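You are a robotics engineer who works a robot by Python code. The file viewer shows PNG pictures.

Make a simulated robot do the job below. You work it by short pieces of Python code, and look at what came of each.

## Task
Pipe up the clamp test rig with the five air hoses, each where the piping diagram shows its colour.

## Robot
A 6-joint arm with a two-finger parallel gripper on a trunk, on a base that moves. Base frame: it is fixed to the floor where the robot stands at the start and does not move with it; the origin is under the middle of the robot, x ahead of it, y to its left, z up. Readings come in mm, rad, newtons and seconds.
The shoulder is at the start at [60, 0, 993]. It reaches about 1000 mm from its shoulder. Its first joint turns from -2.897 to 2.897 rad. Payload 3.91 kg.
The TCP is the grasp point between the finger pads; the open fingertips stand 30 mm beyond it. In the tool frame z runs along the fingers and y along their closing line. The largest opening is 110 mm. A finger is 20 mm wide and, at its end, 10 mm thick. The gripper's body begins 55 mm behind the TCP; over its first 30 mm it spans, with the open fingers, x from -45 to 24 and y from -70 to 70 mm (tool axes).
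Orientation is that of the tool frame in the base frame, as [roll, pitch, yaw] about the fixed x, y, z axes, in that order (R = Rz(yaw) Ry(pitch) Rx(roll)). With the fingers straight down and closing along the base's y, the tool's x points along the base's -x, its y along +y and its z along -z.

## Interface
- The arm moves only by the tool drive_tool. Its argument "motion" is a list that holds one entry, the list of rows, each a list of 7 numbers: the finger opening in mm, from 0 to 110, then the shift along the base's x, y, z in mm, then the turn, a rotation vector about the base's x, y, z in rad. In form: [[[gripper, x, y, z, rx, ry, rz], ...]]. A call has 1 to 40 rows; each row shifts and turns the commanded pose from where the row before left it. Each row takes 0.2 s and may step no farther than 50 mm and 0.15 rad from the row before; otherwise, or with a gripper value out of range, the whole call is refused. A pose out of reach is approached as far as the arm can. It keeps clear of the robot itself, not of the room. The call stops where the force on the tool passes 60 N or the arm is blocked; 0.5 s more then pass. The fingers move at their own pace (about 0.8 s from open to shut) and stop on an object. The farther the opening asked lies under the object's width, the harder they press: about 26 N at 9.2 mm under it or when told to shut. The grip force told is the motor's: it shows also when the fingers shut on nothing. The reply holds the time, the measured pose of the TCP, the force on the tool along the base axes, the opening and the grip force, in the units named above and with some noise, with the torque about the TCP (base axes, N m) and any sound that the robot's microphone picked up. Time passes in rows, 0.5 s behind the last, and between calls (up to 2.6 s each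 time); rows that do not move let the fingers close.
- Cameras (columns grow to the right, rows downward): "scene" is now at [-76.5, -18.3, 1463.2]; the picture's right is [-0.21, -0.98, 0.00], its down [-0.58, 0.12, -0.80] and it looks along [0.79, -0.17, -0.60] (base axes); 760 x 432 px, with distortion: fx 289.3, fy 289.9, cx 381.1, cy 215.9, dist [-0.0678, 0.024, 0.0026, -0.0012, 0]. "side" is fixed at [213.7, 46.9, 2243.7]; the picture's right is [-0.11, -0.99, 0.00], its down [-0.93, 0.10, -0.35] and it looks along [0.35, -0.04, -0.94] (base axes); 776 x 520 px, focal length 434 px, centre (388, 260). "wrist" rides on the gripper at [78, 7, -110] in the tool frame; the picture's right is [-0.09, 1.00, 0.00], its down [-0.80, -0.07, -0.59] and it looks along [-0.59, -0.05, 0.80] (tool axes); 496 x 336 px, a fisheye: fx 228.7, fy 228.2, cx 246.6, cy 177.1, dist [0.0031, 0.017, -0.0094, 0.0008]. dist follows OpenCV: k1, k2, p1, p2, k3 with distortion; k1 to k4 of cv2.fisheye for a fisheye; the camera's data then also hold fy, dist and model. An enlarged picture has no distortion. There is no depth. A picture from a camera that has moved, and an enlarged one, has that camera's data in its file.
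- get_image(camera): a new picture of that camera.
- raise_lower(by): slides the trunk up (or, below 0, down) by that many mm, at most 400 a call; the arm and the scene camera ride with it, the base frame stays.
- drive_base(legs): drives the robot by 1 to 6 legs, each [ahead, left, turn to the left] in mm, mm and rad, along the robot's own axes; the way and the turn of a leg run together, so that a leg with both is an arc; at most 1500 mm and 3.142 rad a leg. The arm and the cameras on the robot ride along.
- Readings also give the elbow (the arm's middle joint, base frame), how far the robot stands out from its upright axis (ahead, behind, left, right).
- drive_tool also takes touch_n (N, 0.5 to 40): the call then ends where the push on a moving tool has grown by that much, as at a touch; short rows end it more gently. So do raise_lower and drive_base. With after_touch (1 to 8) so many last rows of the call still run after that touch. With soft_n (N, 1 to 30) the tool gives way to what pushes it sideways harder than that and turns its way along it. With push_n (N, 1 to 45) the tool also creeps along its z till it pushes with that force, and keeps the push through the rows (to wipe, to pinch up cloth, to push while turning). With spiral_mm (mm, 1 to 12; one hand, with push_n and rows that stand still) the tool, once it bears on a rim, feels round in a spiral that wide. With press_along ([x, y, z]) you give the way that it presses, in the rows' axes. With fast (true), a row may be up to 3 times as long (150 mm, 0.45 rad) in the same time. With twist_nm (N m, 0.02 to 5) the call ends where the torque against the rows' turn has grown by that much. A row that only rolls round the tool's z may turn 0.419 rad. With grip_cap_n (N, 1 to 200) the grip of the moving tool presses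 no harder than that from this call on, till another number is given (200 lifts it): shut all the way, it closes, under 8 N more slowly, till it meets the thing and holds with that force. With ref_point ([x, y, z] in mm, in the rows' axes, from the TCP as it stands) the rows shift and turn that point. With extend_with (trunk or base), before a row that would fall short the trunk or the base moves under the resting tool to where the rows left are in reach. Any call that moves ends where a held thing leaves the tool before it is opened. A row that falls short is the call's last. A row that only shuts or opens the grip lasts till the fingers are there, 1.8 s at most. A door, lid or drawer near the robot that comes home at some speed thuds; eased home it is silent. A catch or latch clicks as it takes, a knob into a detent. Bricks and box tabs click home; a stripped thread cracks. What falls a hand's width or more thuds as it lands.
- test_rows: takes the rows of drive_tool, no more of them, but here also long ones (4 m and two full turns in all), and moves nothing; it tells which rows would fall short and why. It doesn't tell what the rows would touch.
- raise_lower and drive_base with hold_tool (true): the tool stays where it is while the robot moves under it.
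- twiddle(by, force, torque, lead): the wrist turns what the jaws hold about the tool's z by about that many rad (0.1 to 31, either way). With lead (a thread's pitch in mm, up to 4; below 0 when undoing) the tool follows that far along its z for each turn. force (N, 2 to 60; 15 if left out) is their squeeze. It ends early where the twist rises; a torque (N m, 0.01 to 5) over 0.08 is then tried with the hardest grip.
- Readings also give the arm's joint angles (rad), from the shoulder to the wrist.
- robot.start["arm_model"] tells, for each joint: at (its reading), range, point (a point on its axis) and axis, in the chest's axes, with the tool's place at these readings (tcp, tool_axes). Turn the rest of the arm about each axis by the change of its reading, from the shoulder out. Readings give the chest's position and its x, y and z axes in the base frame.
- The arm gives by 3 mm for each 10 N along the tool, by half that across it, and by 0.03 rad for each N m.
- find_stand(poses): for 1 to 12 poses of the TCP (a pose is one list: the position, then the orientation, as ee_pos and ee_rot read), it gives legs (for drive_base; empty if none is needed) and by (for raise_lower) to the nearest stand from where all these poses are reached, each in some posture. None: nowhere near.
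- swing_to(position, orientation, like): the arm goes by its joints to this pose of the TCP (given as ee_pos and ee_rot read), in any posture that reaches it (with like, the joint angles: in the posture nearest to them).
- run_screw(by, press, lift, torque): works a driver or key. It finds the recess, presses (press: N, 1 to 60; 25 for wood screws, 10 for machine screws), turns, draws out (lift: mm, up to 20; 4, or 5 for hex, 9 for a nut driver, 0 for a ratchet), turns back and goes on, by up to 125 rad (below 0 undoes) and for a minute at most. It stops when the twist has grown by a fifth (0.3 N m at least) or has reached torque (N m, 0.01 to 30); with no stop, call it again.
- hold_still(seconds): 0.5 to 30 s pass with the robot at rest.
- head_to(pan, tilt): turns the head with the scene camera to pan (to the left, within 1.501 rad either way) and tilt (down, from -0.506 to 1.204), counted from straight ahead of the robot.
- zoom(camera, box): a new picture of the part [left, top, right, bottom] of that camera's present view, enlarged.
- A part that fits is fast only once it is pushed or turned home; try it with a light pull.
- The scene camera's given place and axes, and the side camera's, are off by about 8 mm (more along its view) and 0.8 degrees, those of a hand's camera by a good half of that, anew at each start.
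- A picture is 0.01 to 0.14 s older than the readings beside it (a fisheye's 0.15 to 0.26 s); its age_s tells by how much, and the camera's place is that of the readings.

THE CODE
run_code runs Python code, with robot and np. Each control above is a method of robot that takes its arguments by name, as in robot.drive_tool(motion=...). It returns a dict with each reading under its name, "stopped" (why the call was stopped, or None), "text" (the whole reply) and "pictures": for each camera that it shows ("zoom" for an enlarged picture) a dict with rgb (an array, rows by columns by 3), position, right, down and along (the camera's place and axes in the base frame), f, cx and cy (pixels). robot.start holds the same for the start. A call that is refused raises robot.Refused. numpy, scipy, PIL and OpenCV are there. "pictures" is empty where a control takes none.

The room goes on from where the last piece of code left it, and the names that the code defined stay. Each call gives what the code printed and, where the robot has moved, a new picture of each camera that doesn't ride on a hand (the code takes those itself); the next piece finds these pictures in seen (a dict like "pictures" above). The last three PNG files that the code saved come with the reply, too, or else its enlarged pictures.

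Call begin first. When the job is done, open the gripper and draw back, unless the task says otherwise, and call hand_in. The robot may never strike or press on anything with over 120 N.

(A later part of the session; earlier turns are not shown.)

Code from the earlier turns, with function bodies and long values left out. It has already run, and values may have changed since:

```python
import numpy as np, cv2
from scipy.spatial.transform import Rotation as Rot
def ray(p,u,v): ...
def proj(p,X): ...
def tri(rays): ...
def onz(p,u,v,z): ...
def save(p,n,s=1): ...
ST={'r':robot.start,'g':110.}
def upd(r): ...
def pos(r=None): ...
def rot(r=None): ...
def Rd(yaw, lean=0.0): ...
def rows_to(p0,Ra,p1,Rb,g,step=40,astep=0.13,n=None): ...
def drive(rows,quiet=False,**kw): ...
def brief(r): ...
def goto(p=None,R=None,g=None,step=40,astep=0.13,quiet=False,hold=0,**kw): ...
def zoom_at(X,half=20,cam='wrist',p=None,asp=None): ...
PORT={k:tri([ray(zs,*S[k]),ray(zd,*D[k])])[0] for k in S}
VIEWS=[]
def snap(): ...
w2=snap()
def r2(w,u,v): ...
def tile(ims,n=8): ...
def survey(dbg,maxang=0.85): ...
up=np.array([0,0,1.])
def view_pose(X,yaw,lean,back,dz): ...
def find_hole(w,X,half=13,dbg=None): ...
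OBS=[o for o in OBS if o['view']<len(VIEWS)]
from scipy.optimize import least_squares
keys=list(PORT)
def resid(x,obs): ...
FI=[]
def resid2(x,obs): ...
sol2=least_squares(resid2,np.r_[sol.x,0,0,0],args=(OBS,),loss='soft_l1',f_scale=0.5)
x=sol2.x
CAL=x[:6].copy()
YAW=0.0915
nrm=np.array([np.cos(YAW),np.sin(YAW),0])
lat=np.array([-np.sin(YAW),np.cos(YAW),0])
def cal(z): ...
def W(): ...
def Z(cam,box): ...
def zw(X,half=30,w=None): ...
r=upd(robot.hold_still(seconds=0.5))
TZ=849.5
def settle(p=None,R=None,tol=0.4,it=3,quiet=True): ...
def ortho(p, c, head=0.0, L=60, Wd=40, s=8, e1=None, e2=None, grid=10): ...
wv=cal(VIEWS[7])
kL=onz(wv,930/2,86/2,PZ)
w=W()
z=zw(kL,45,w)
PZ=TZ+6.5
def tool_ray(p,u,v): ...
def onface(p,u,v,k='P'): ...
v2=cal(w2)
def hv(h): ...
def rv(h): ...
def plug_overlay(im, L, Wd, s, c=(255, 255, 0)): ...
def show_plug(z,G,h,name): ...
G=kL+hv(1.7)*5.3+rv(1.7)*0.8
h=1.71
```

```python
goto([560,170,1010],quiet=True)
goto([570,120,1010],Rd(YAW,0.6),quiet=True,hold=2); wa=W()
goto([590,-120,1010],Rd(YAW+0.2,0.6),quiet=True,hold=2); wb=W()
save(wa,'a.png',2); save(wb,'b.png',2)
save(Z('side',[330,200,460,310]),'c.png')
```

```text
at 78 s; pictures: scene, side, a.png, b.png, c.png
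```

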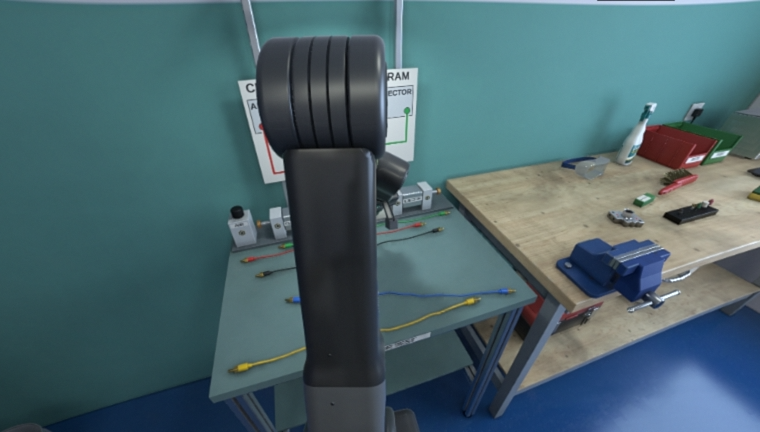

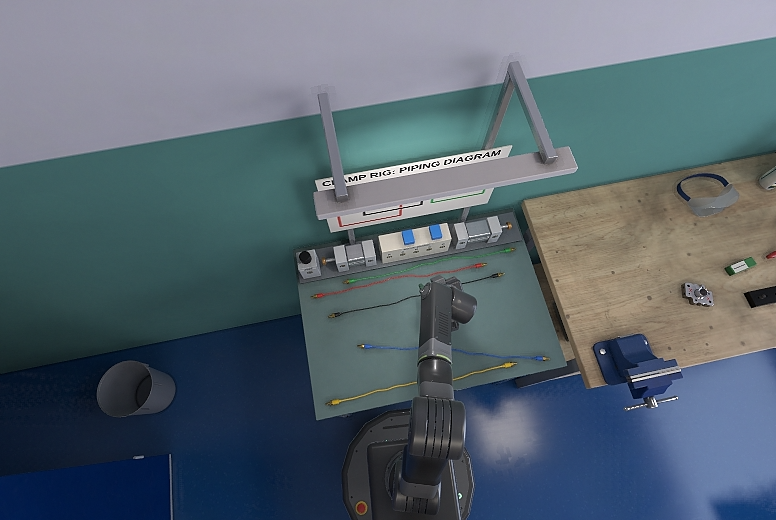

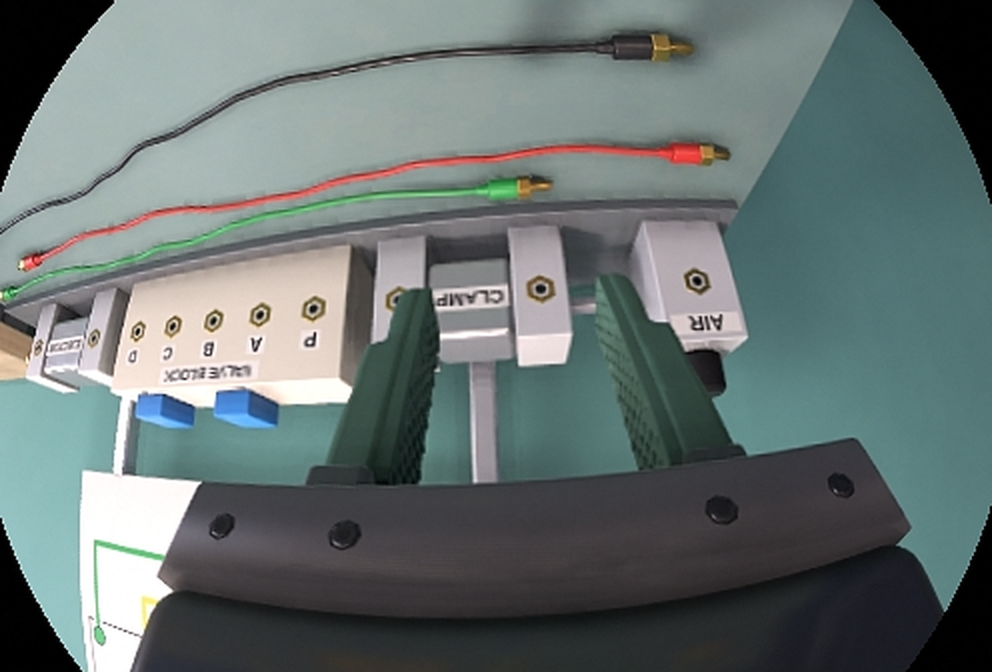

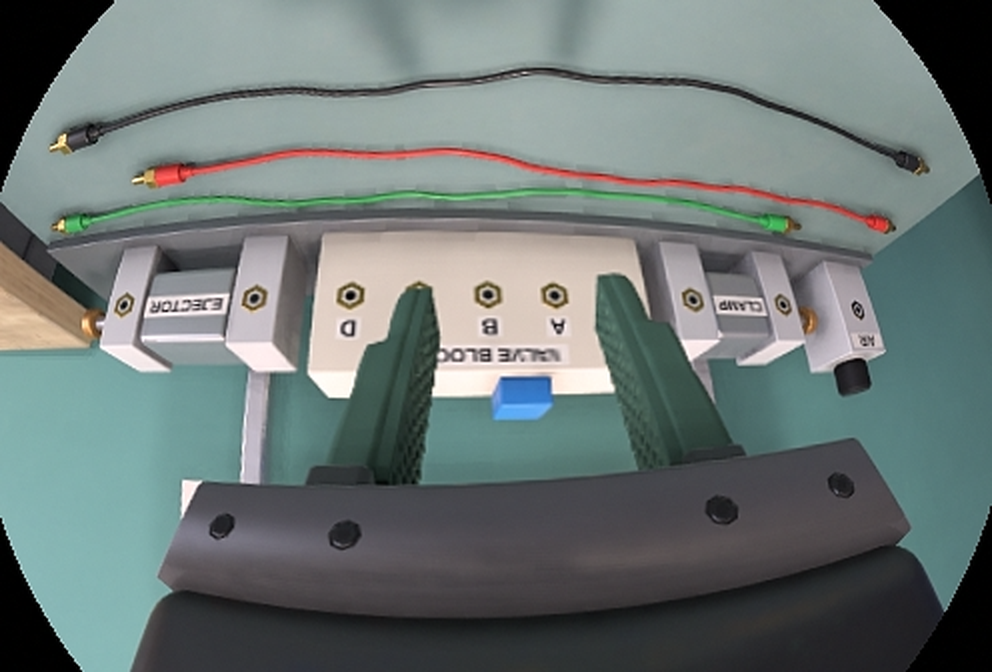

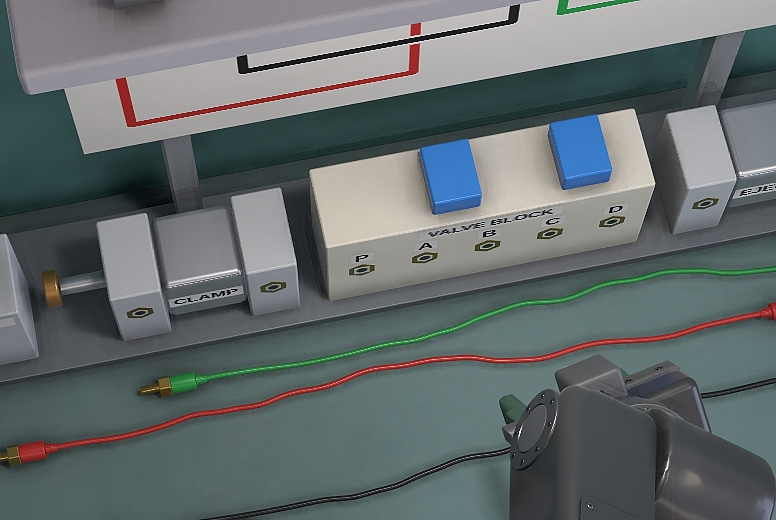

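```python
def rel(X): return np.array([(X-PORT['B'])@nrm,(X-PORT['B'])@lat,X[2]])
for k,a,b in [('knob top front L',(247,418),(551,405)),('knob top front R',(214,413),(501,405)),('knob top back L',(277,427),(545,418)),('valve top front L',(349,379),None),('board BR',(83,470),(182,481)),('airknob',(708,388),(852,390))]:
    if b: X,e=tri([r2(wa,*a),r2(wb,*b)]); print(k,rel(X),e)
    else: print(k,rel(onface(wa,a[0]/2,a[1]/2)))
print(rel(onface(wa,747/2,338/2,'AIR')),rel(onface(wa,572/2,333/2,'CL')))
PL={'rL':((688,154),(876,222)),'gL':((502,189),(775,224)),'kL':((633,47),(909,161)),'rR':((32,262),(172,175))}
for k,(a,b) in PL.items(): print(k,tri([r2(wa,*a),r2(wb,*b)]))
print('gR',onz(wb,74/2,222/2,PZ),'kR',onz(wb,83/2,136/2,PZ))
```

```text
knob top front L [  5.45  39.34 985.67] [0.46, 0.46]
knob top front R [  6.16   8.06 982.95] [1.08, 1.08]
knob top back L [ 41.05  43.8  986.4 ] [0.22, 0.22]
valve top front L [  0.29 120.31 963.94]
board BR [  65.35 -233.05 1030.31] [0.64, 0.64]
airknob [ 35.89 361.88 979.84] [2.06, 2.06]
[ -0.93 381.79 955.12] [ -0.2  263.3  943.66]
rL (array([642.4 , 239.19, 856.47]), [0.12, 0.12])
gL (array([677.46, 126.98, 861.24]), [0.84, 0.84])
kL (array([568.92, 183.33, 859.29]), [0.07, 0.07])
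rR (array([ 685.36, -297.57,  859.71]), [0.4, 0.4])
gR [ 732.63 -411.71  856.  ] kR [ 646.57 -349.39  856.  ]
at 78 s; pictures: none, as the robot has not moved
```

```python
LEAN=0.1; ZG=25.3
def tcp_for(G,R,off=None): return np.array(G,float)-R.apply([0,0,ZG] if off is None else off)
def hover(G,h,dz=25,g=34,high=None,roll=0.):
    R=Rot.from_rotvec(hv(h)*roll)*Rd(h,LEAN); p=tcp_for(G,R)
    if high is not None: goto([p[0],p[1],high],R,g=g,quiet=True)
    goto(p+up*dz,R,g=g,quiet=True,hold=2); settle()
    w=W(); z=zw(G+hv(h)*10,48,w); return w,z
def down(G,h,g=34,roll=0.):
    R=Rot.from_rotvec(hv(h)*roll)*Rd(h,LEAN); p=tcp_for(G,R)
    goto(p+up*4,R,g=g,step=8,quiet=True,hold=1); settle()
    r=goto(p-up*5,step=1,touch_n=3,quiet=True)
    print('touch at dz',round(pos()[2]-p[2],2),'xy err',(pos()-p)[:2])
    if r['stopped']: drive([[g,0,0,0.8,0,0,0],[g,0,0,0,0,0,0]],quiet=True)
    print('now',pos()-p)
w,z=hover(G,h,high=1000)
show_plug(z,G,h,'a.png')
```

```text
at 84 s; pictures: scene, side, a.png
```

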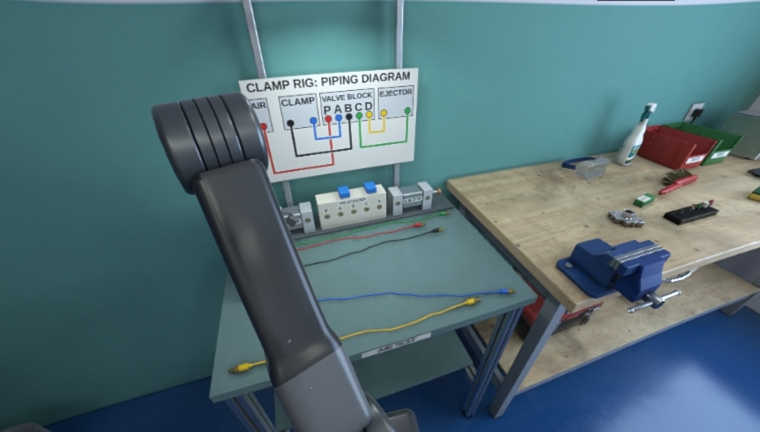

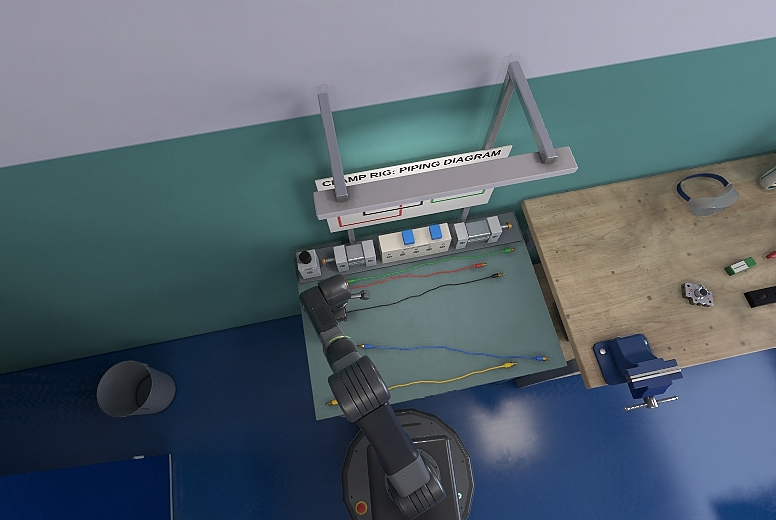

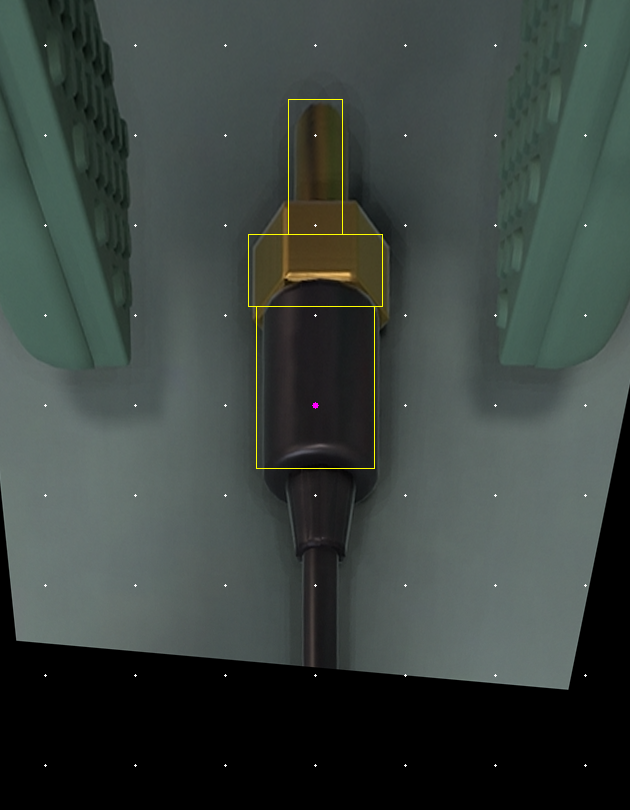

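```python
G=G-hv(h)*1.3+rv(h)*0.6
down(G,h)
w=W(); z=zw(G+hv(h)*10,52,w); show_plug(z,G,h,'a.png'); save(z,'b.png',2)
```

```text
t 89.1 pos [572.5, 179.2, 880.7] rot [-3.139, 0.101, -1.428] F [-0.4, 0.4, -0.4] T [-0.03, 0.02, -0.02] op 33.5 gf 0.2 stop stopped in row 8: the force on the tool changed by as much as was asked; the commanded pose now lies on the row's line, as far along as the tool got
   > stopped in row 8: the force on the tool changed by as much as was asked; the commanded pose now lies on the row's line, as far along as the tool got
touch at dz -0.47 xy err [ 0.4  -2.03]
now [ 0.7  -1.23  1.13]
at 90 s; pictures: scene, side, a.png, b.png
```

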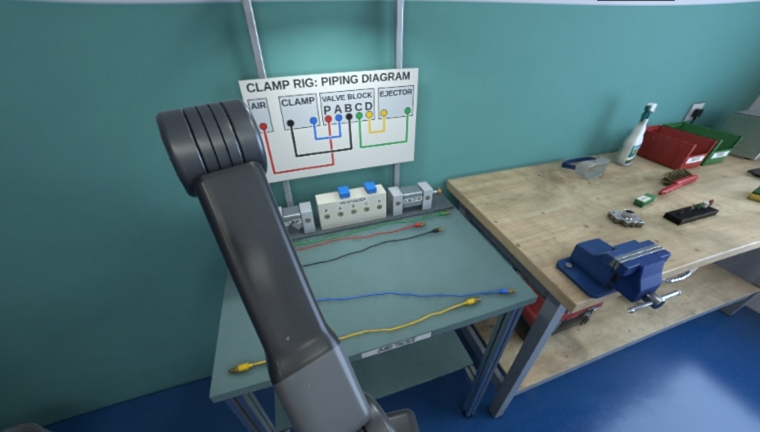

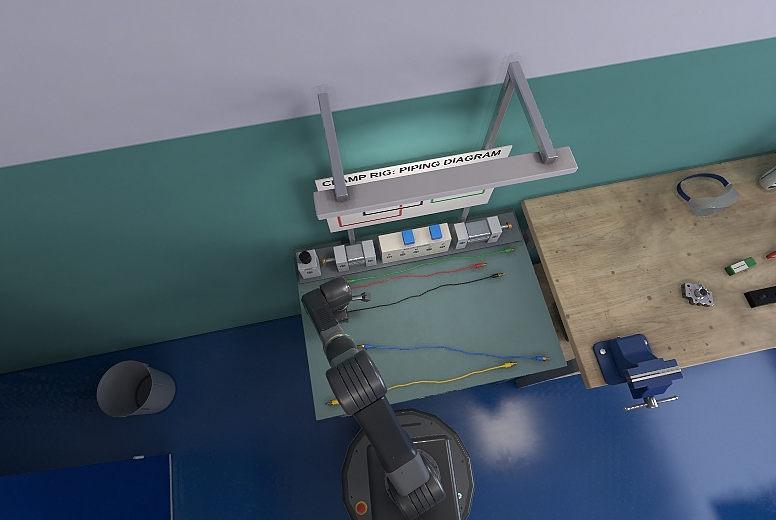

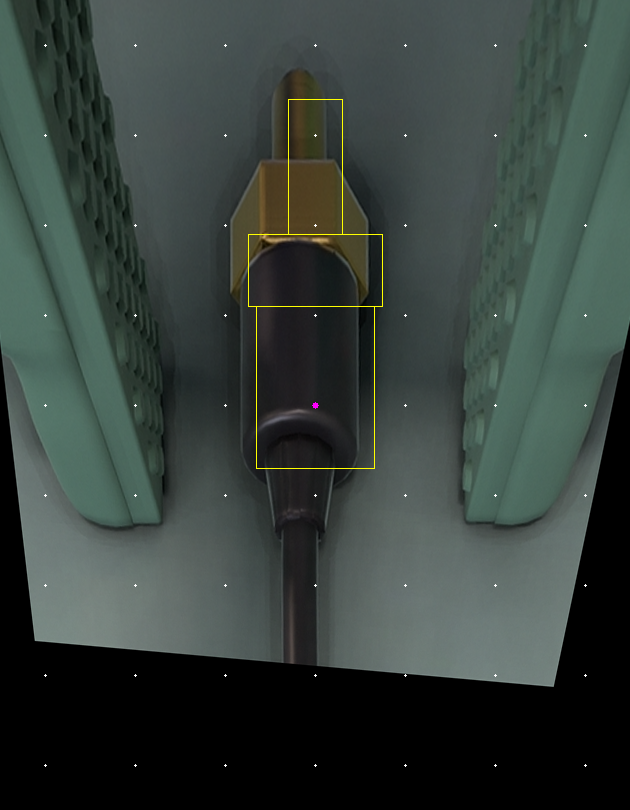

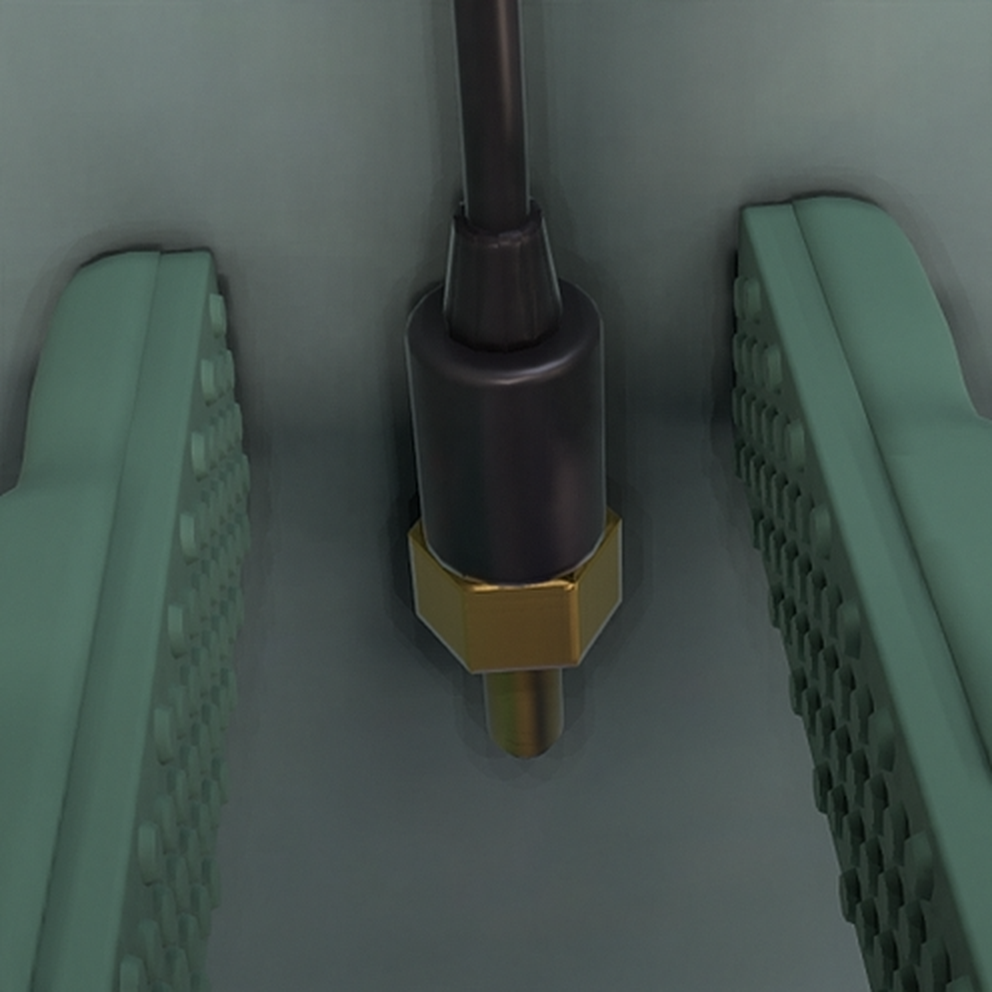

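```python
AX=Rd(0,LEAN).inv().apply([1,0,0]); BX=Rd(0,LEAN).inv().apply([0,-1,0]); UX=Rd(0,LEAN).inv().apply([0,0,1])
def Gnow(): return pos()+rot().apply([0,0,ZG])
def inhand(name='a.png',half=52):
    w=W(); Gn=Gnow(); z=zw(Gn+rot().apply(AX)*10,half,w)
    im=plug_overlay(ortho(z,Gn,0,50,30,9,e1=rot().apply(AX),e2=rot().apply(BX)),50,30,9)
    if name: save(im,name)
    return im,z
def nudge(d,hold=1,**kw):
    g=ST['g']; return drive([[g,*map(float,d),0,0,0]]+[[g,0,0,0,0,0,0]]*hold,**kw)
def grip(g,n=3,**kw): return drive([[float(g),0,0,0,0,0,0]]*n,**kw)
nudge(hv(h)*2.5-rv(h)*1.2-up*0.6)
i1,_=inhand(None)
grip(16); grip(0)
i2,_=inhand(None)
goto(ST['cp']+up*30,step=8,hold=2)
i3,_=inhand(None)
save(np.hstack([i1,i2,i3]),'a.png')
```

```text
t 90.2 pos [572.1, 183.9, 881.5] rot [-3.139, 0.101, -1.428] F [0.0, -0.1, 0.6] T [0.0, 0.02, 0.02] op 33.6 gf 0.5 stop None
t 91.4 pos [570.8, 183.4, 881.8] rot [-3.141, 0.101, -1.428] F [0.3, 0.6, 0.8] T [-0.01, 0.02, 0.02] op 15.6 gf 0.0 stop None
   > mean force: [0.04, 0.03, 0.11]
t 92.6 pos [571.8, 184.2, 881.2] rot [-3.141, 0.1, -1.428] F [0.9, 0.7, 2.7] T [0.0, -0.04, 0.0] op 13.5 gf 26.1 stop None
   > mean force: [0.44, 0.05, 1.39]
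t 93.9 pos [570.8, 182.9, 911.5] rot [-3.141, 0.1, -1.428] F [0.1, -0.3, -0.3] T [-0.02, -0.03, 0.01] op 13.5 gf 26.1 stop None
   > mean force: [0.1, -0.37, 0.69]
at 94 s; pictures: scene, side, a.png
```

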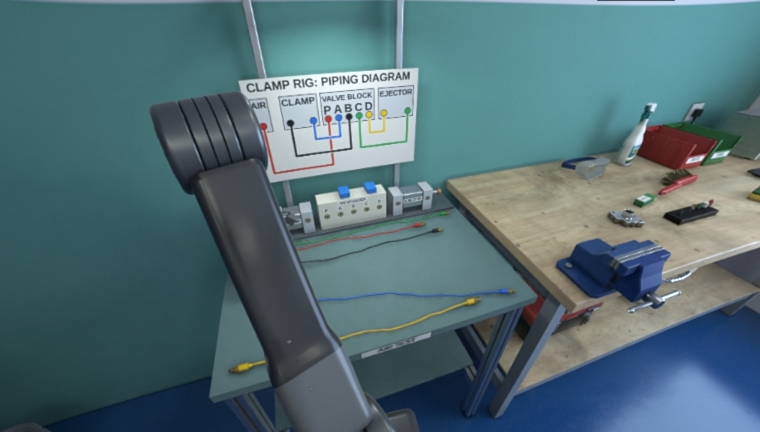

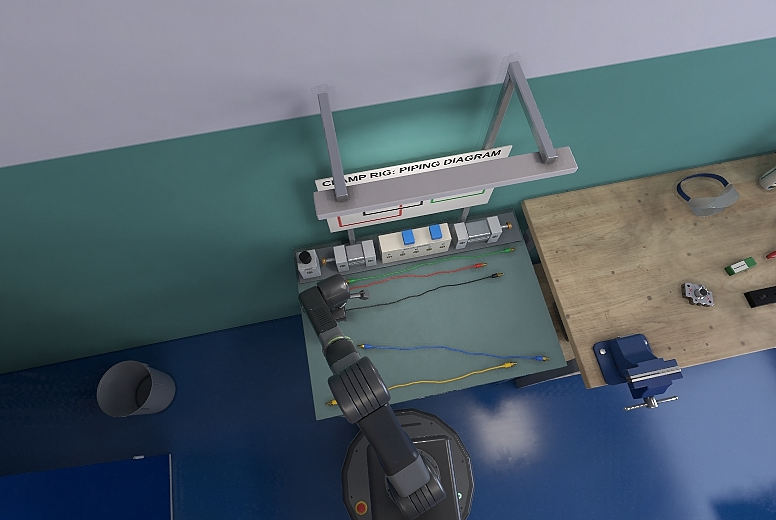

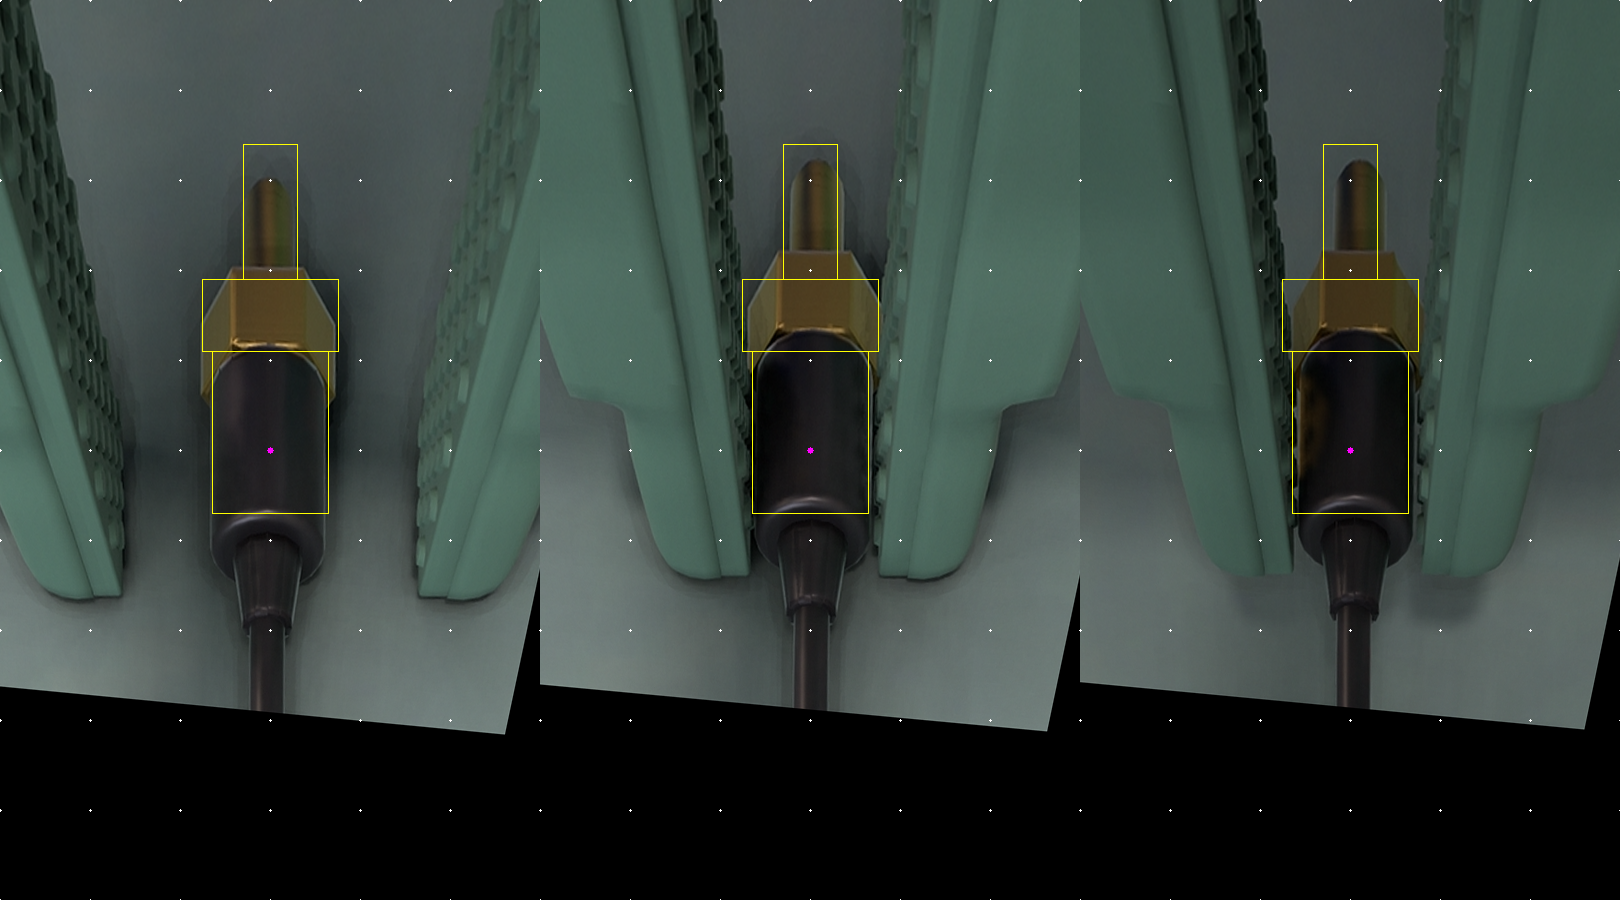

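```python
cs=np.array([o['tR'].inv().apply(o['cp']-o['tp']) for o in OBS]); CT=np.median(cs,0); print(CT,cs.std(0))
CRs=Rot.from_matrix([o['tR'].inv().as_matrix()@o['cR'] for o in OBS]); CRT=CRs.mean(); print((CRs*CRT.inv()).magnitude().max())
def cal(z):
    z=dict(z); Rm=np.stack([z['right'],z['down'],z['along']],1)
    z['tR']=Rot.from_matrix(Rm)*CRT.inv(); z['tp']=z['position']-z['tR'].apply(CT)
    z['position']=z['position']+Rm@CAL[:3]; M=Rm@Rot.from_rotvec(CAL[3:6]).as_matrix(); z['right'],z['down'],z['along']=M.T
    return z
def still(s=0.5): return upd(robot.hold_still(seconds=s))
def inhand(name='a.png',half=52):
    still(); w=W(); Gn=Gnow(); z=zw(Gn+rot().apply(AX)*10,half,w)
    Gn=z['tp']+z['tR'].apply([0,0,ZG])
    im=plug_overlay(ortho(z,Gn,0,50,30,9,e1=z['tR'].apply(AX),e2=z['tR'].apply(BX)),50,30,9)[:700]
    if name: save(im,name)
    return im,z
im,z=inhand(); print(z['tp'],pos())
save(z,'b.png',2)
```

```text
[  78.73    6.8  -109.98] [0.9  0.76 0.75]
0.003989732330492325
[570.73 184.07 909.92] [570.7 182.9 911.2]
at 95 s; pictures: scene, side, a.png, b.png
```

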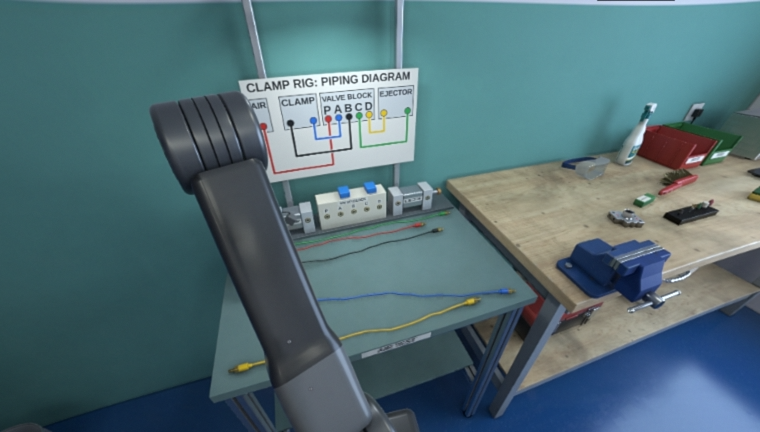

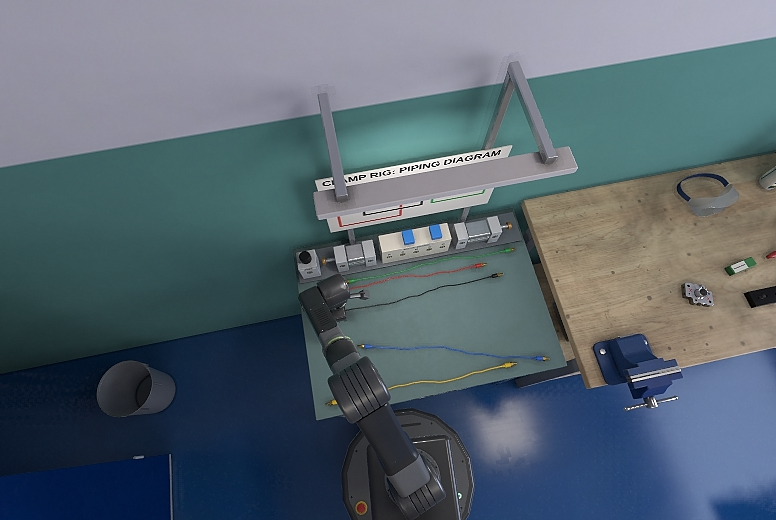

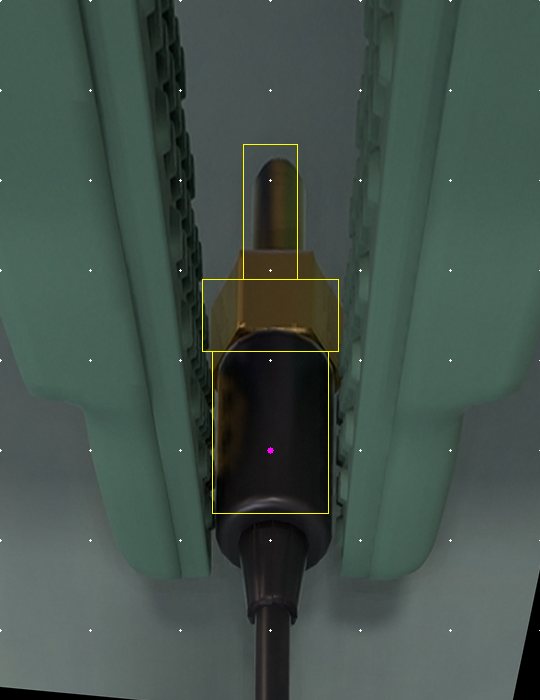

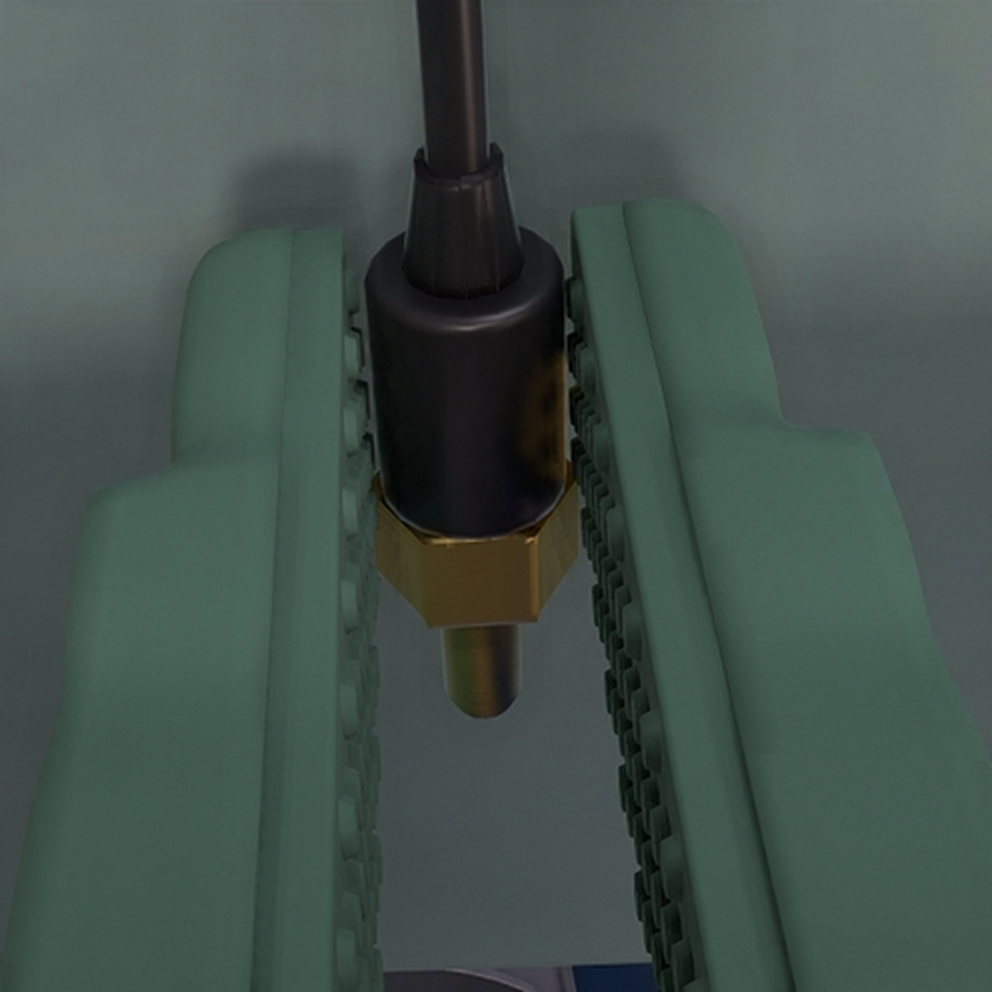

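```python
cs=np.array([cs[[o['view'] for o in OBS].index(v)] for v in sorted({o['view'] for o in OBS})]); CT=cs.mean(0); print(CT)
for z in FI:
    Rm=np.stack([z['right'],z['down'],z['along']],1); z['tR']=Rot.from_matrix(Rm)*CRT.inv(); z['tp']=z['position']-z['tR'].apply(CT)
sol2=least_squares(resid2,sol2.x,args=(OBS,),loss='soft_l1',f_scale=0.5); x=sol2.x
print(x[:3],np.degrees(x[3:6]),x[36:]); print(resid2(x,OBS)[2*len(OBS):-9].round(1)/2)
CAL=x[:6].copy()
for i,k in enumerate(keys): PORT[k]=x[6+3*i:9+3*i].copy(); print(k,PORT[k])
RI=Rd(YAW,LEAN)
def port_pose(k,gap,tip=(31.5,0.,0.)):
    # tip = (ahead,right,up) of plug tip from grip point
    return tcp_for(PORT[k]-nrm*(gap+tip[0])+lat*tip[1]-up*tip[2],RI)
p=port_pose('CL',45)
goto([580,170,950],step=15,quiet=True)
goto(p+up*10,RI,step=12,astep=0.1,quiet=True)
goto(port_pose('CL',10),step=8,hold=2)
im,z=inhand(); save(z,'b.png',2)
```

```text
[  78.42    6.98 -110.06]
[-7.62 -6.46 14.86] [-0.47  0.12  0.07] [ 1.07 -0.26 -0.  ]
[ 0.1  -0.05  0.   -0.65  0.1  -0.05 -0.15  0.65 -0.1  -0.   -0.   -0.3   0.    0.05  0.05  0.4  -0.05  0.05 -0.05  0.05]
AIR [706.43 259.13 912.51]
CL [716.89 152.4  912.11]
CR [726.11  58.67 912.07]
P [732.07  -4.57 911.78]
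A [735.78 -49.69 911.84]
B [740.06 -94.06 911.74]
C [ 743.09 -138.68  912.97]
D [ 747.94 -183.68  912.9 ]
EL [ 754.56 -251.55  913.44]
ER [ 764.6  -364.31  913.32]
t 101.2 pos [674.0, 147.8, 937.3] rot [-3.14, 0.096, -3.05] F [0.0, 0.3, -0.2] T [0.01, 0.01, 0.01] op 13.5 gf 25.9 stop None
   > mean force: [-0.12, -0.38, -0.22]
at 102 s; pictures: scene, side, a.png, b.png
```

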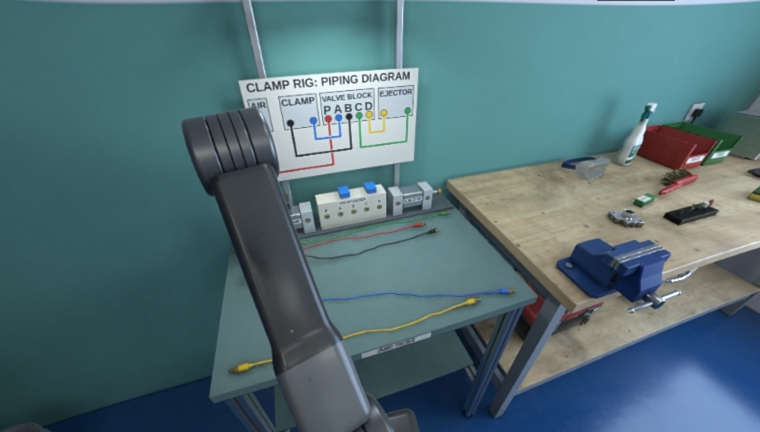

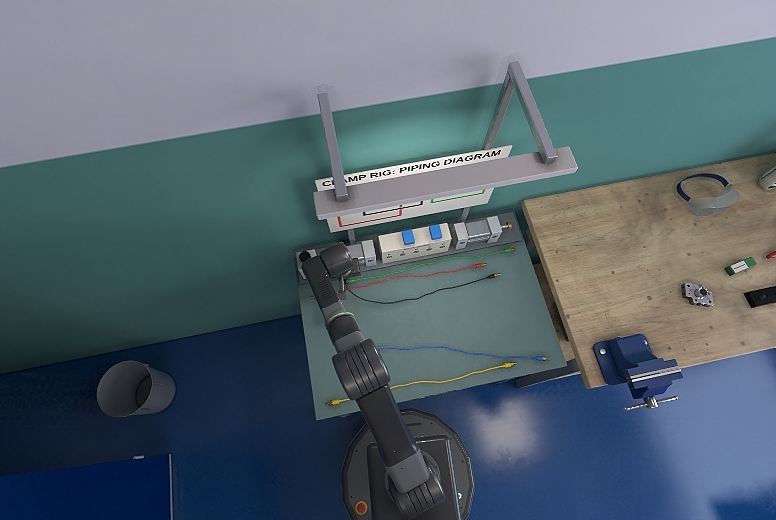

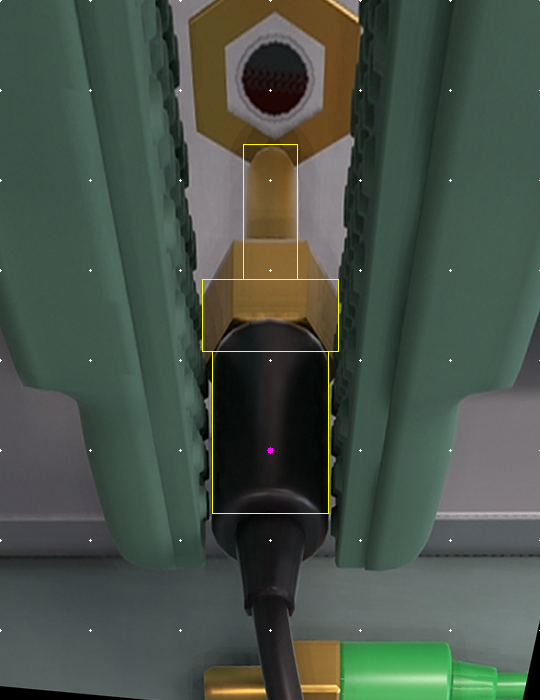

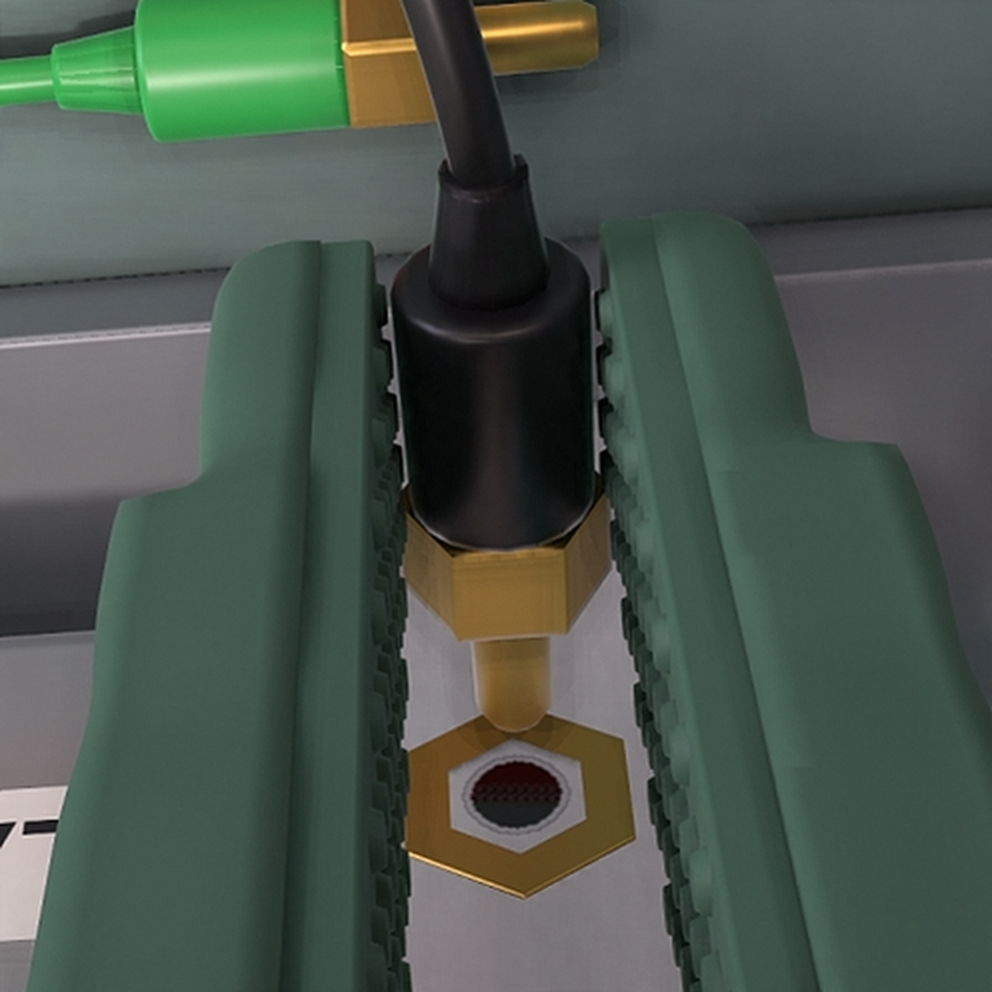

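```python
def gapnow(k,tip=31.5,z=None):
    Gn=Gnow() if z is None else z['tp']+z['tR'].apply([0,0,ZG])
    d=Gn+nrm*tip-PORT[k]; return np.array([d@nrm,-d@lat,d[2]])
def push(d,step=1.,**kw):
    n=int(np.ceil(abs(d)/step)); g=ST['g']
    return drive([[g,*map(float,nrm*d/n),0,0,0]]*n,**kw)
nudge(-lat*0.55+nrm*5,quiet=True)
r=push(20,touch_n=8)
im,z=inhand(); brief(ST['r']); print(gapnow('CL'),gapnow('CL',z=z)); save(z,'b.png',2)
```

```text
t 106.7 pos [692.8, 150.5, 937.5] rot [-3.141, 0.087, -3.05] F [0.5, 0.3, 0.3] T [0.03, 0.03, 0.01] op 13.5 gf 26.2 stop stopped in row 18: the force on the tool changed by as much as was asked; the commanded pose now lies on the row's line, as far along as the tool got
   > stopped in row 18: the force on the tool changed by as much as was asked; the commanded pose now lies on the row's line, as far along as the tool got
t 107.2 pos [692.6, 150.6, 937.3] rot [-3.135, 0.094, -3.051] F [1.0, -1.1, -0.4] T [-0.02, -0.04, -0.05] op 13.5 gf 25.8 stop None
   > mean force: [0.49, -1.1, -0.51]
[ 9.52 -0.26  0.  ] [ 7.97 -0.17 -0.94]
at 107 s; pictures: scene, side, a.png, b.png
```

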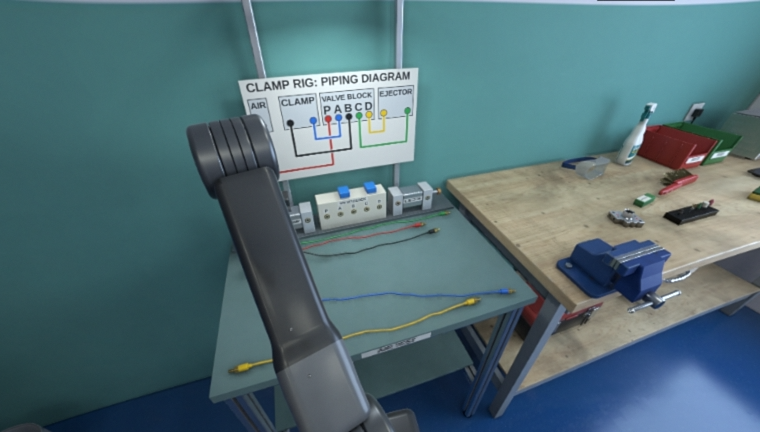

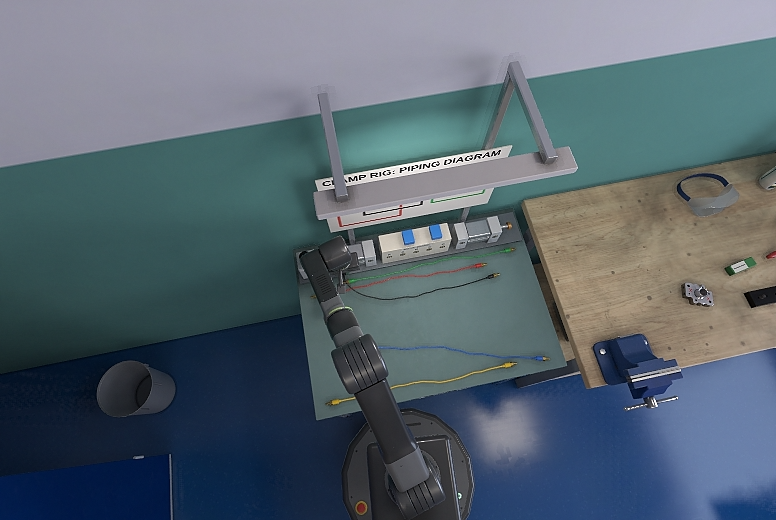

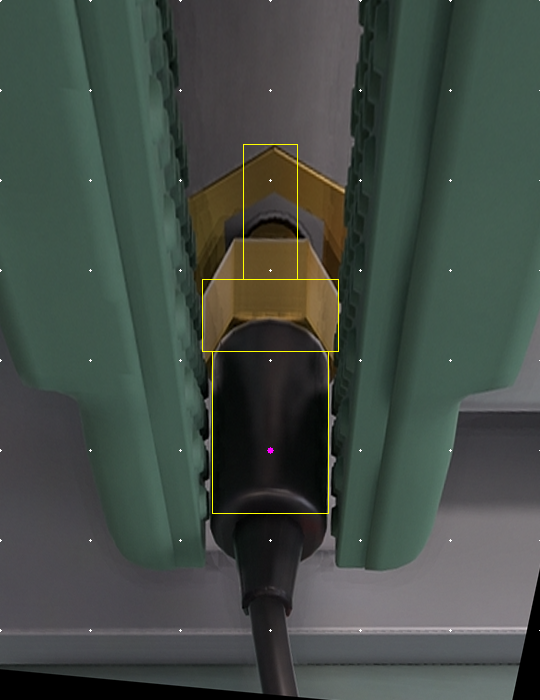

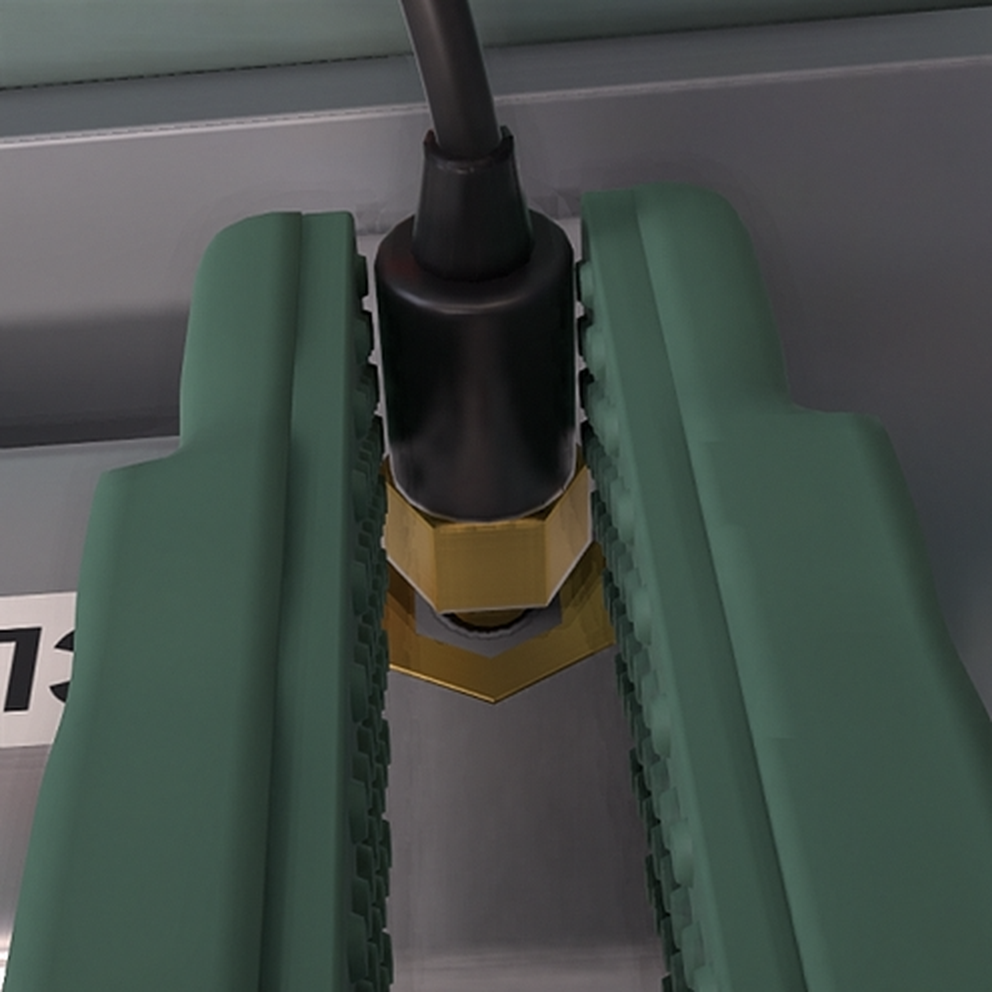

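```python
def extra(r):
    known=('clock','ee_pos','ee_rot','contact_force','ft_torque','opening','gripper_force','joint','elbow','trunk travel','robot x','stands out','chest','head pan','mean force')
    return [l for l in r['text'].split('\n') if not l.startswith(known)]
def Fn(r=None):
    r=r or ST['r']; F=np.array(r.get('mean force',r['contact_force'])); return np.array([F@nrm,-F@lat,F[2]])
for i in range(12):
    r=nudge(nrm*1.2,hold=2,quiet=True)
    print(i,gapnow('CL'),Fn(),r['ft_torque'],r['ee_rot'],r['opening'],extra(r))
    if Fn()[0]<-24 or any('click' in l for l in extra(r)): break
im,z=inhand(); print(gapnow('CL',z=z))
```

```text
0 [ 9.6 -0.4 -0. ] [-2.56  1.66 -0.78] [-0.07, 0.07, -0.04] [-3.137, 0.093, -3.05] 13.5 []
1 [ 9.49 -0.38  0.09] [-5.94  1.52 -0.16] [-0.06, 0.14, 0.0] [-3.14, 0.089, -3.05] 13.5 []
2 [ 9.59 -0.34  0.18] [-9.02  0.46  0.33] [-0.01, 0.17, -0.02] [-3.139, 0.085, -3.05] 13.5 []
3 [10.    0.16 -0.52] [-10.33   1.26   0.22] [-0.09, 0.22, -0.04] [-3.137, 0.083, -3.051] 13.5 []
4 [10.46  0.11 -0.53] [-11.71   0.78   0.6 ] [-0.05, 0.27, 0.0] [-3.137, 0.081, -3.051] 13.5 []
5 [12.41  0.18 -0.62] [-11.34   1.09   0.41] [-0.05, 0.22, 0.01] [-3.137, 0.083, -3.051] 13.5 []
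6 [13.88  1.65  0.08] [-10.08   1.61   0.59] [-0.07, 0.22, 0.01] [-3.136, 0.083, -3.051] 13.5 ['heard: snap']
7 [14.38  1.69  0.08] [-11.03   1.87   0.63] [-0.08, 0.27, -0.02] [-3.136, 0.083, -3.051] 13.5 []
8 [14.36 -0.06 -0.63] [-13.88   1.66   0.85] [-0.08, 0.29, 0.0] [-3.138, 0.08, -3.051] 13.5 []
  resync dev 6.8 0.01
9 [14.51 -0.02 -0.63] [-18.7    1.41   1.58] [-0.11, 0.41, 0.0] [-3.137, 0.078, -3.048] 13.5 []
10 [14.55  0.07 -0.65] [-21.25   1.65   1.31] [-0.09, 0.47, -0.01] [-3.138, 0.072, -3.049] 13.5 []
11 [14.66 -0.01 -0.85] [-23.51   1.72   0.88] [-0.09, 0.59, 0.02] [-3.138, 0.068, -3.048] 13.5 []
[15.37  0.41 -0.79]
at 116 s; pictures: scene, side, a.png
```

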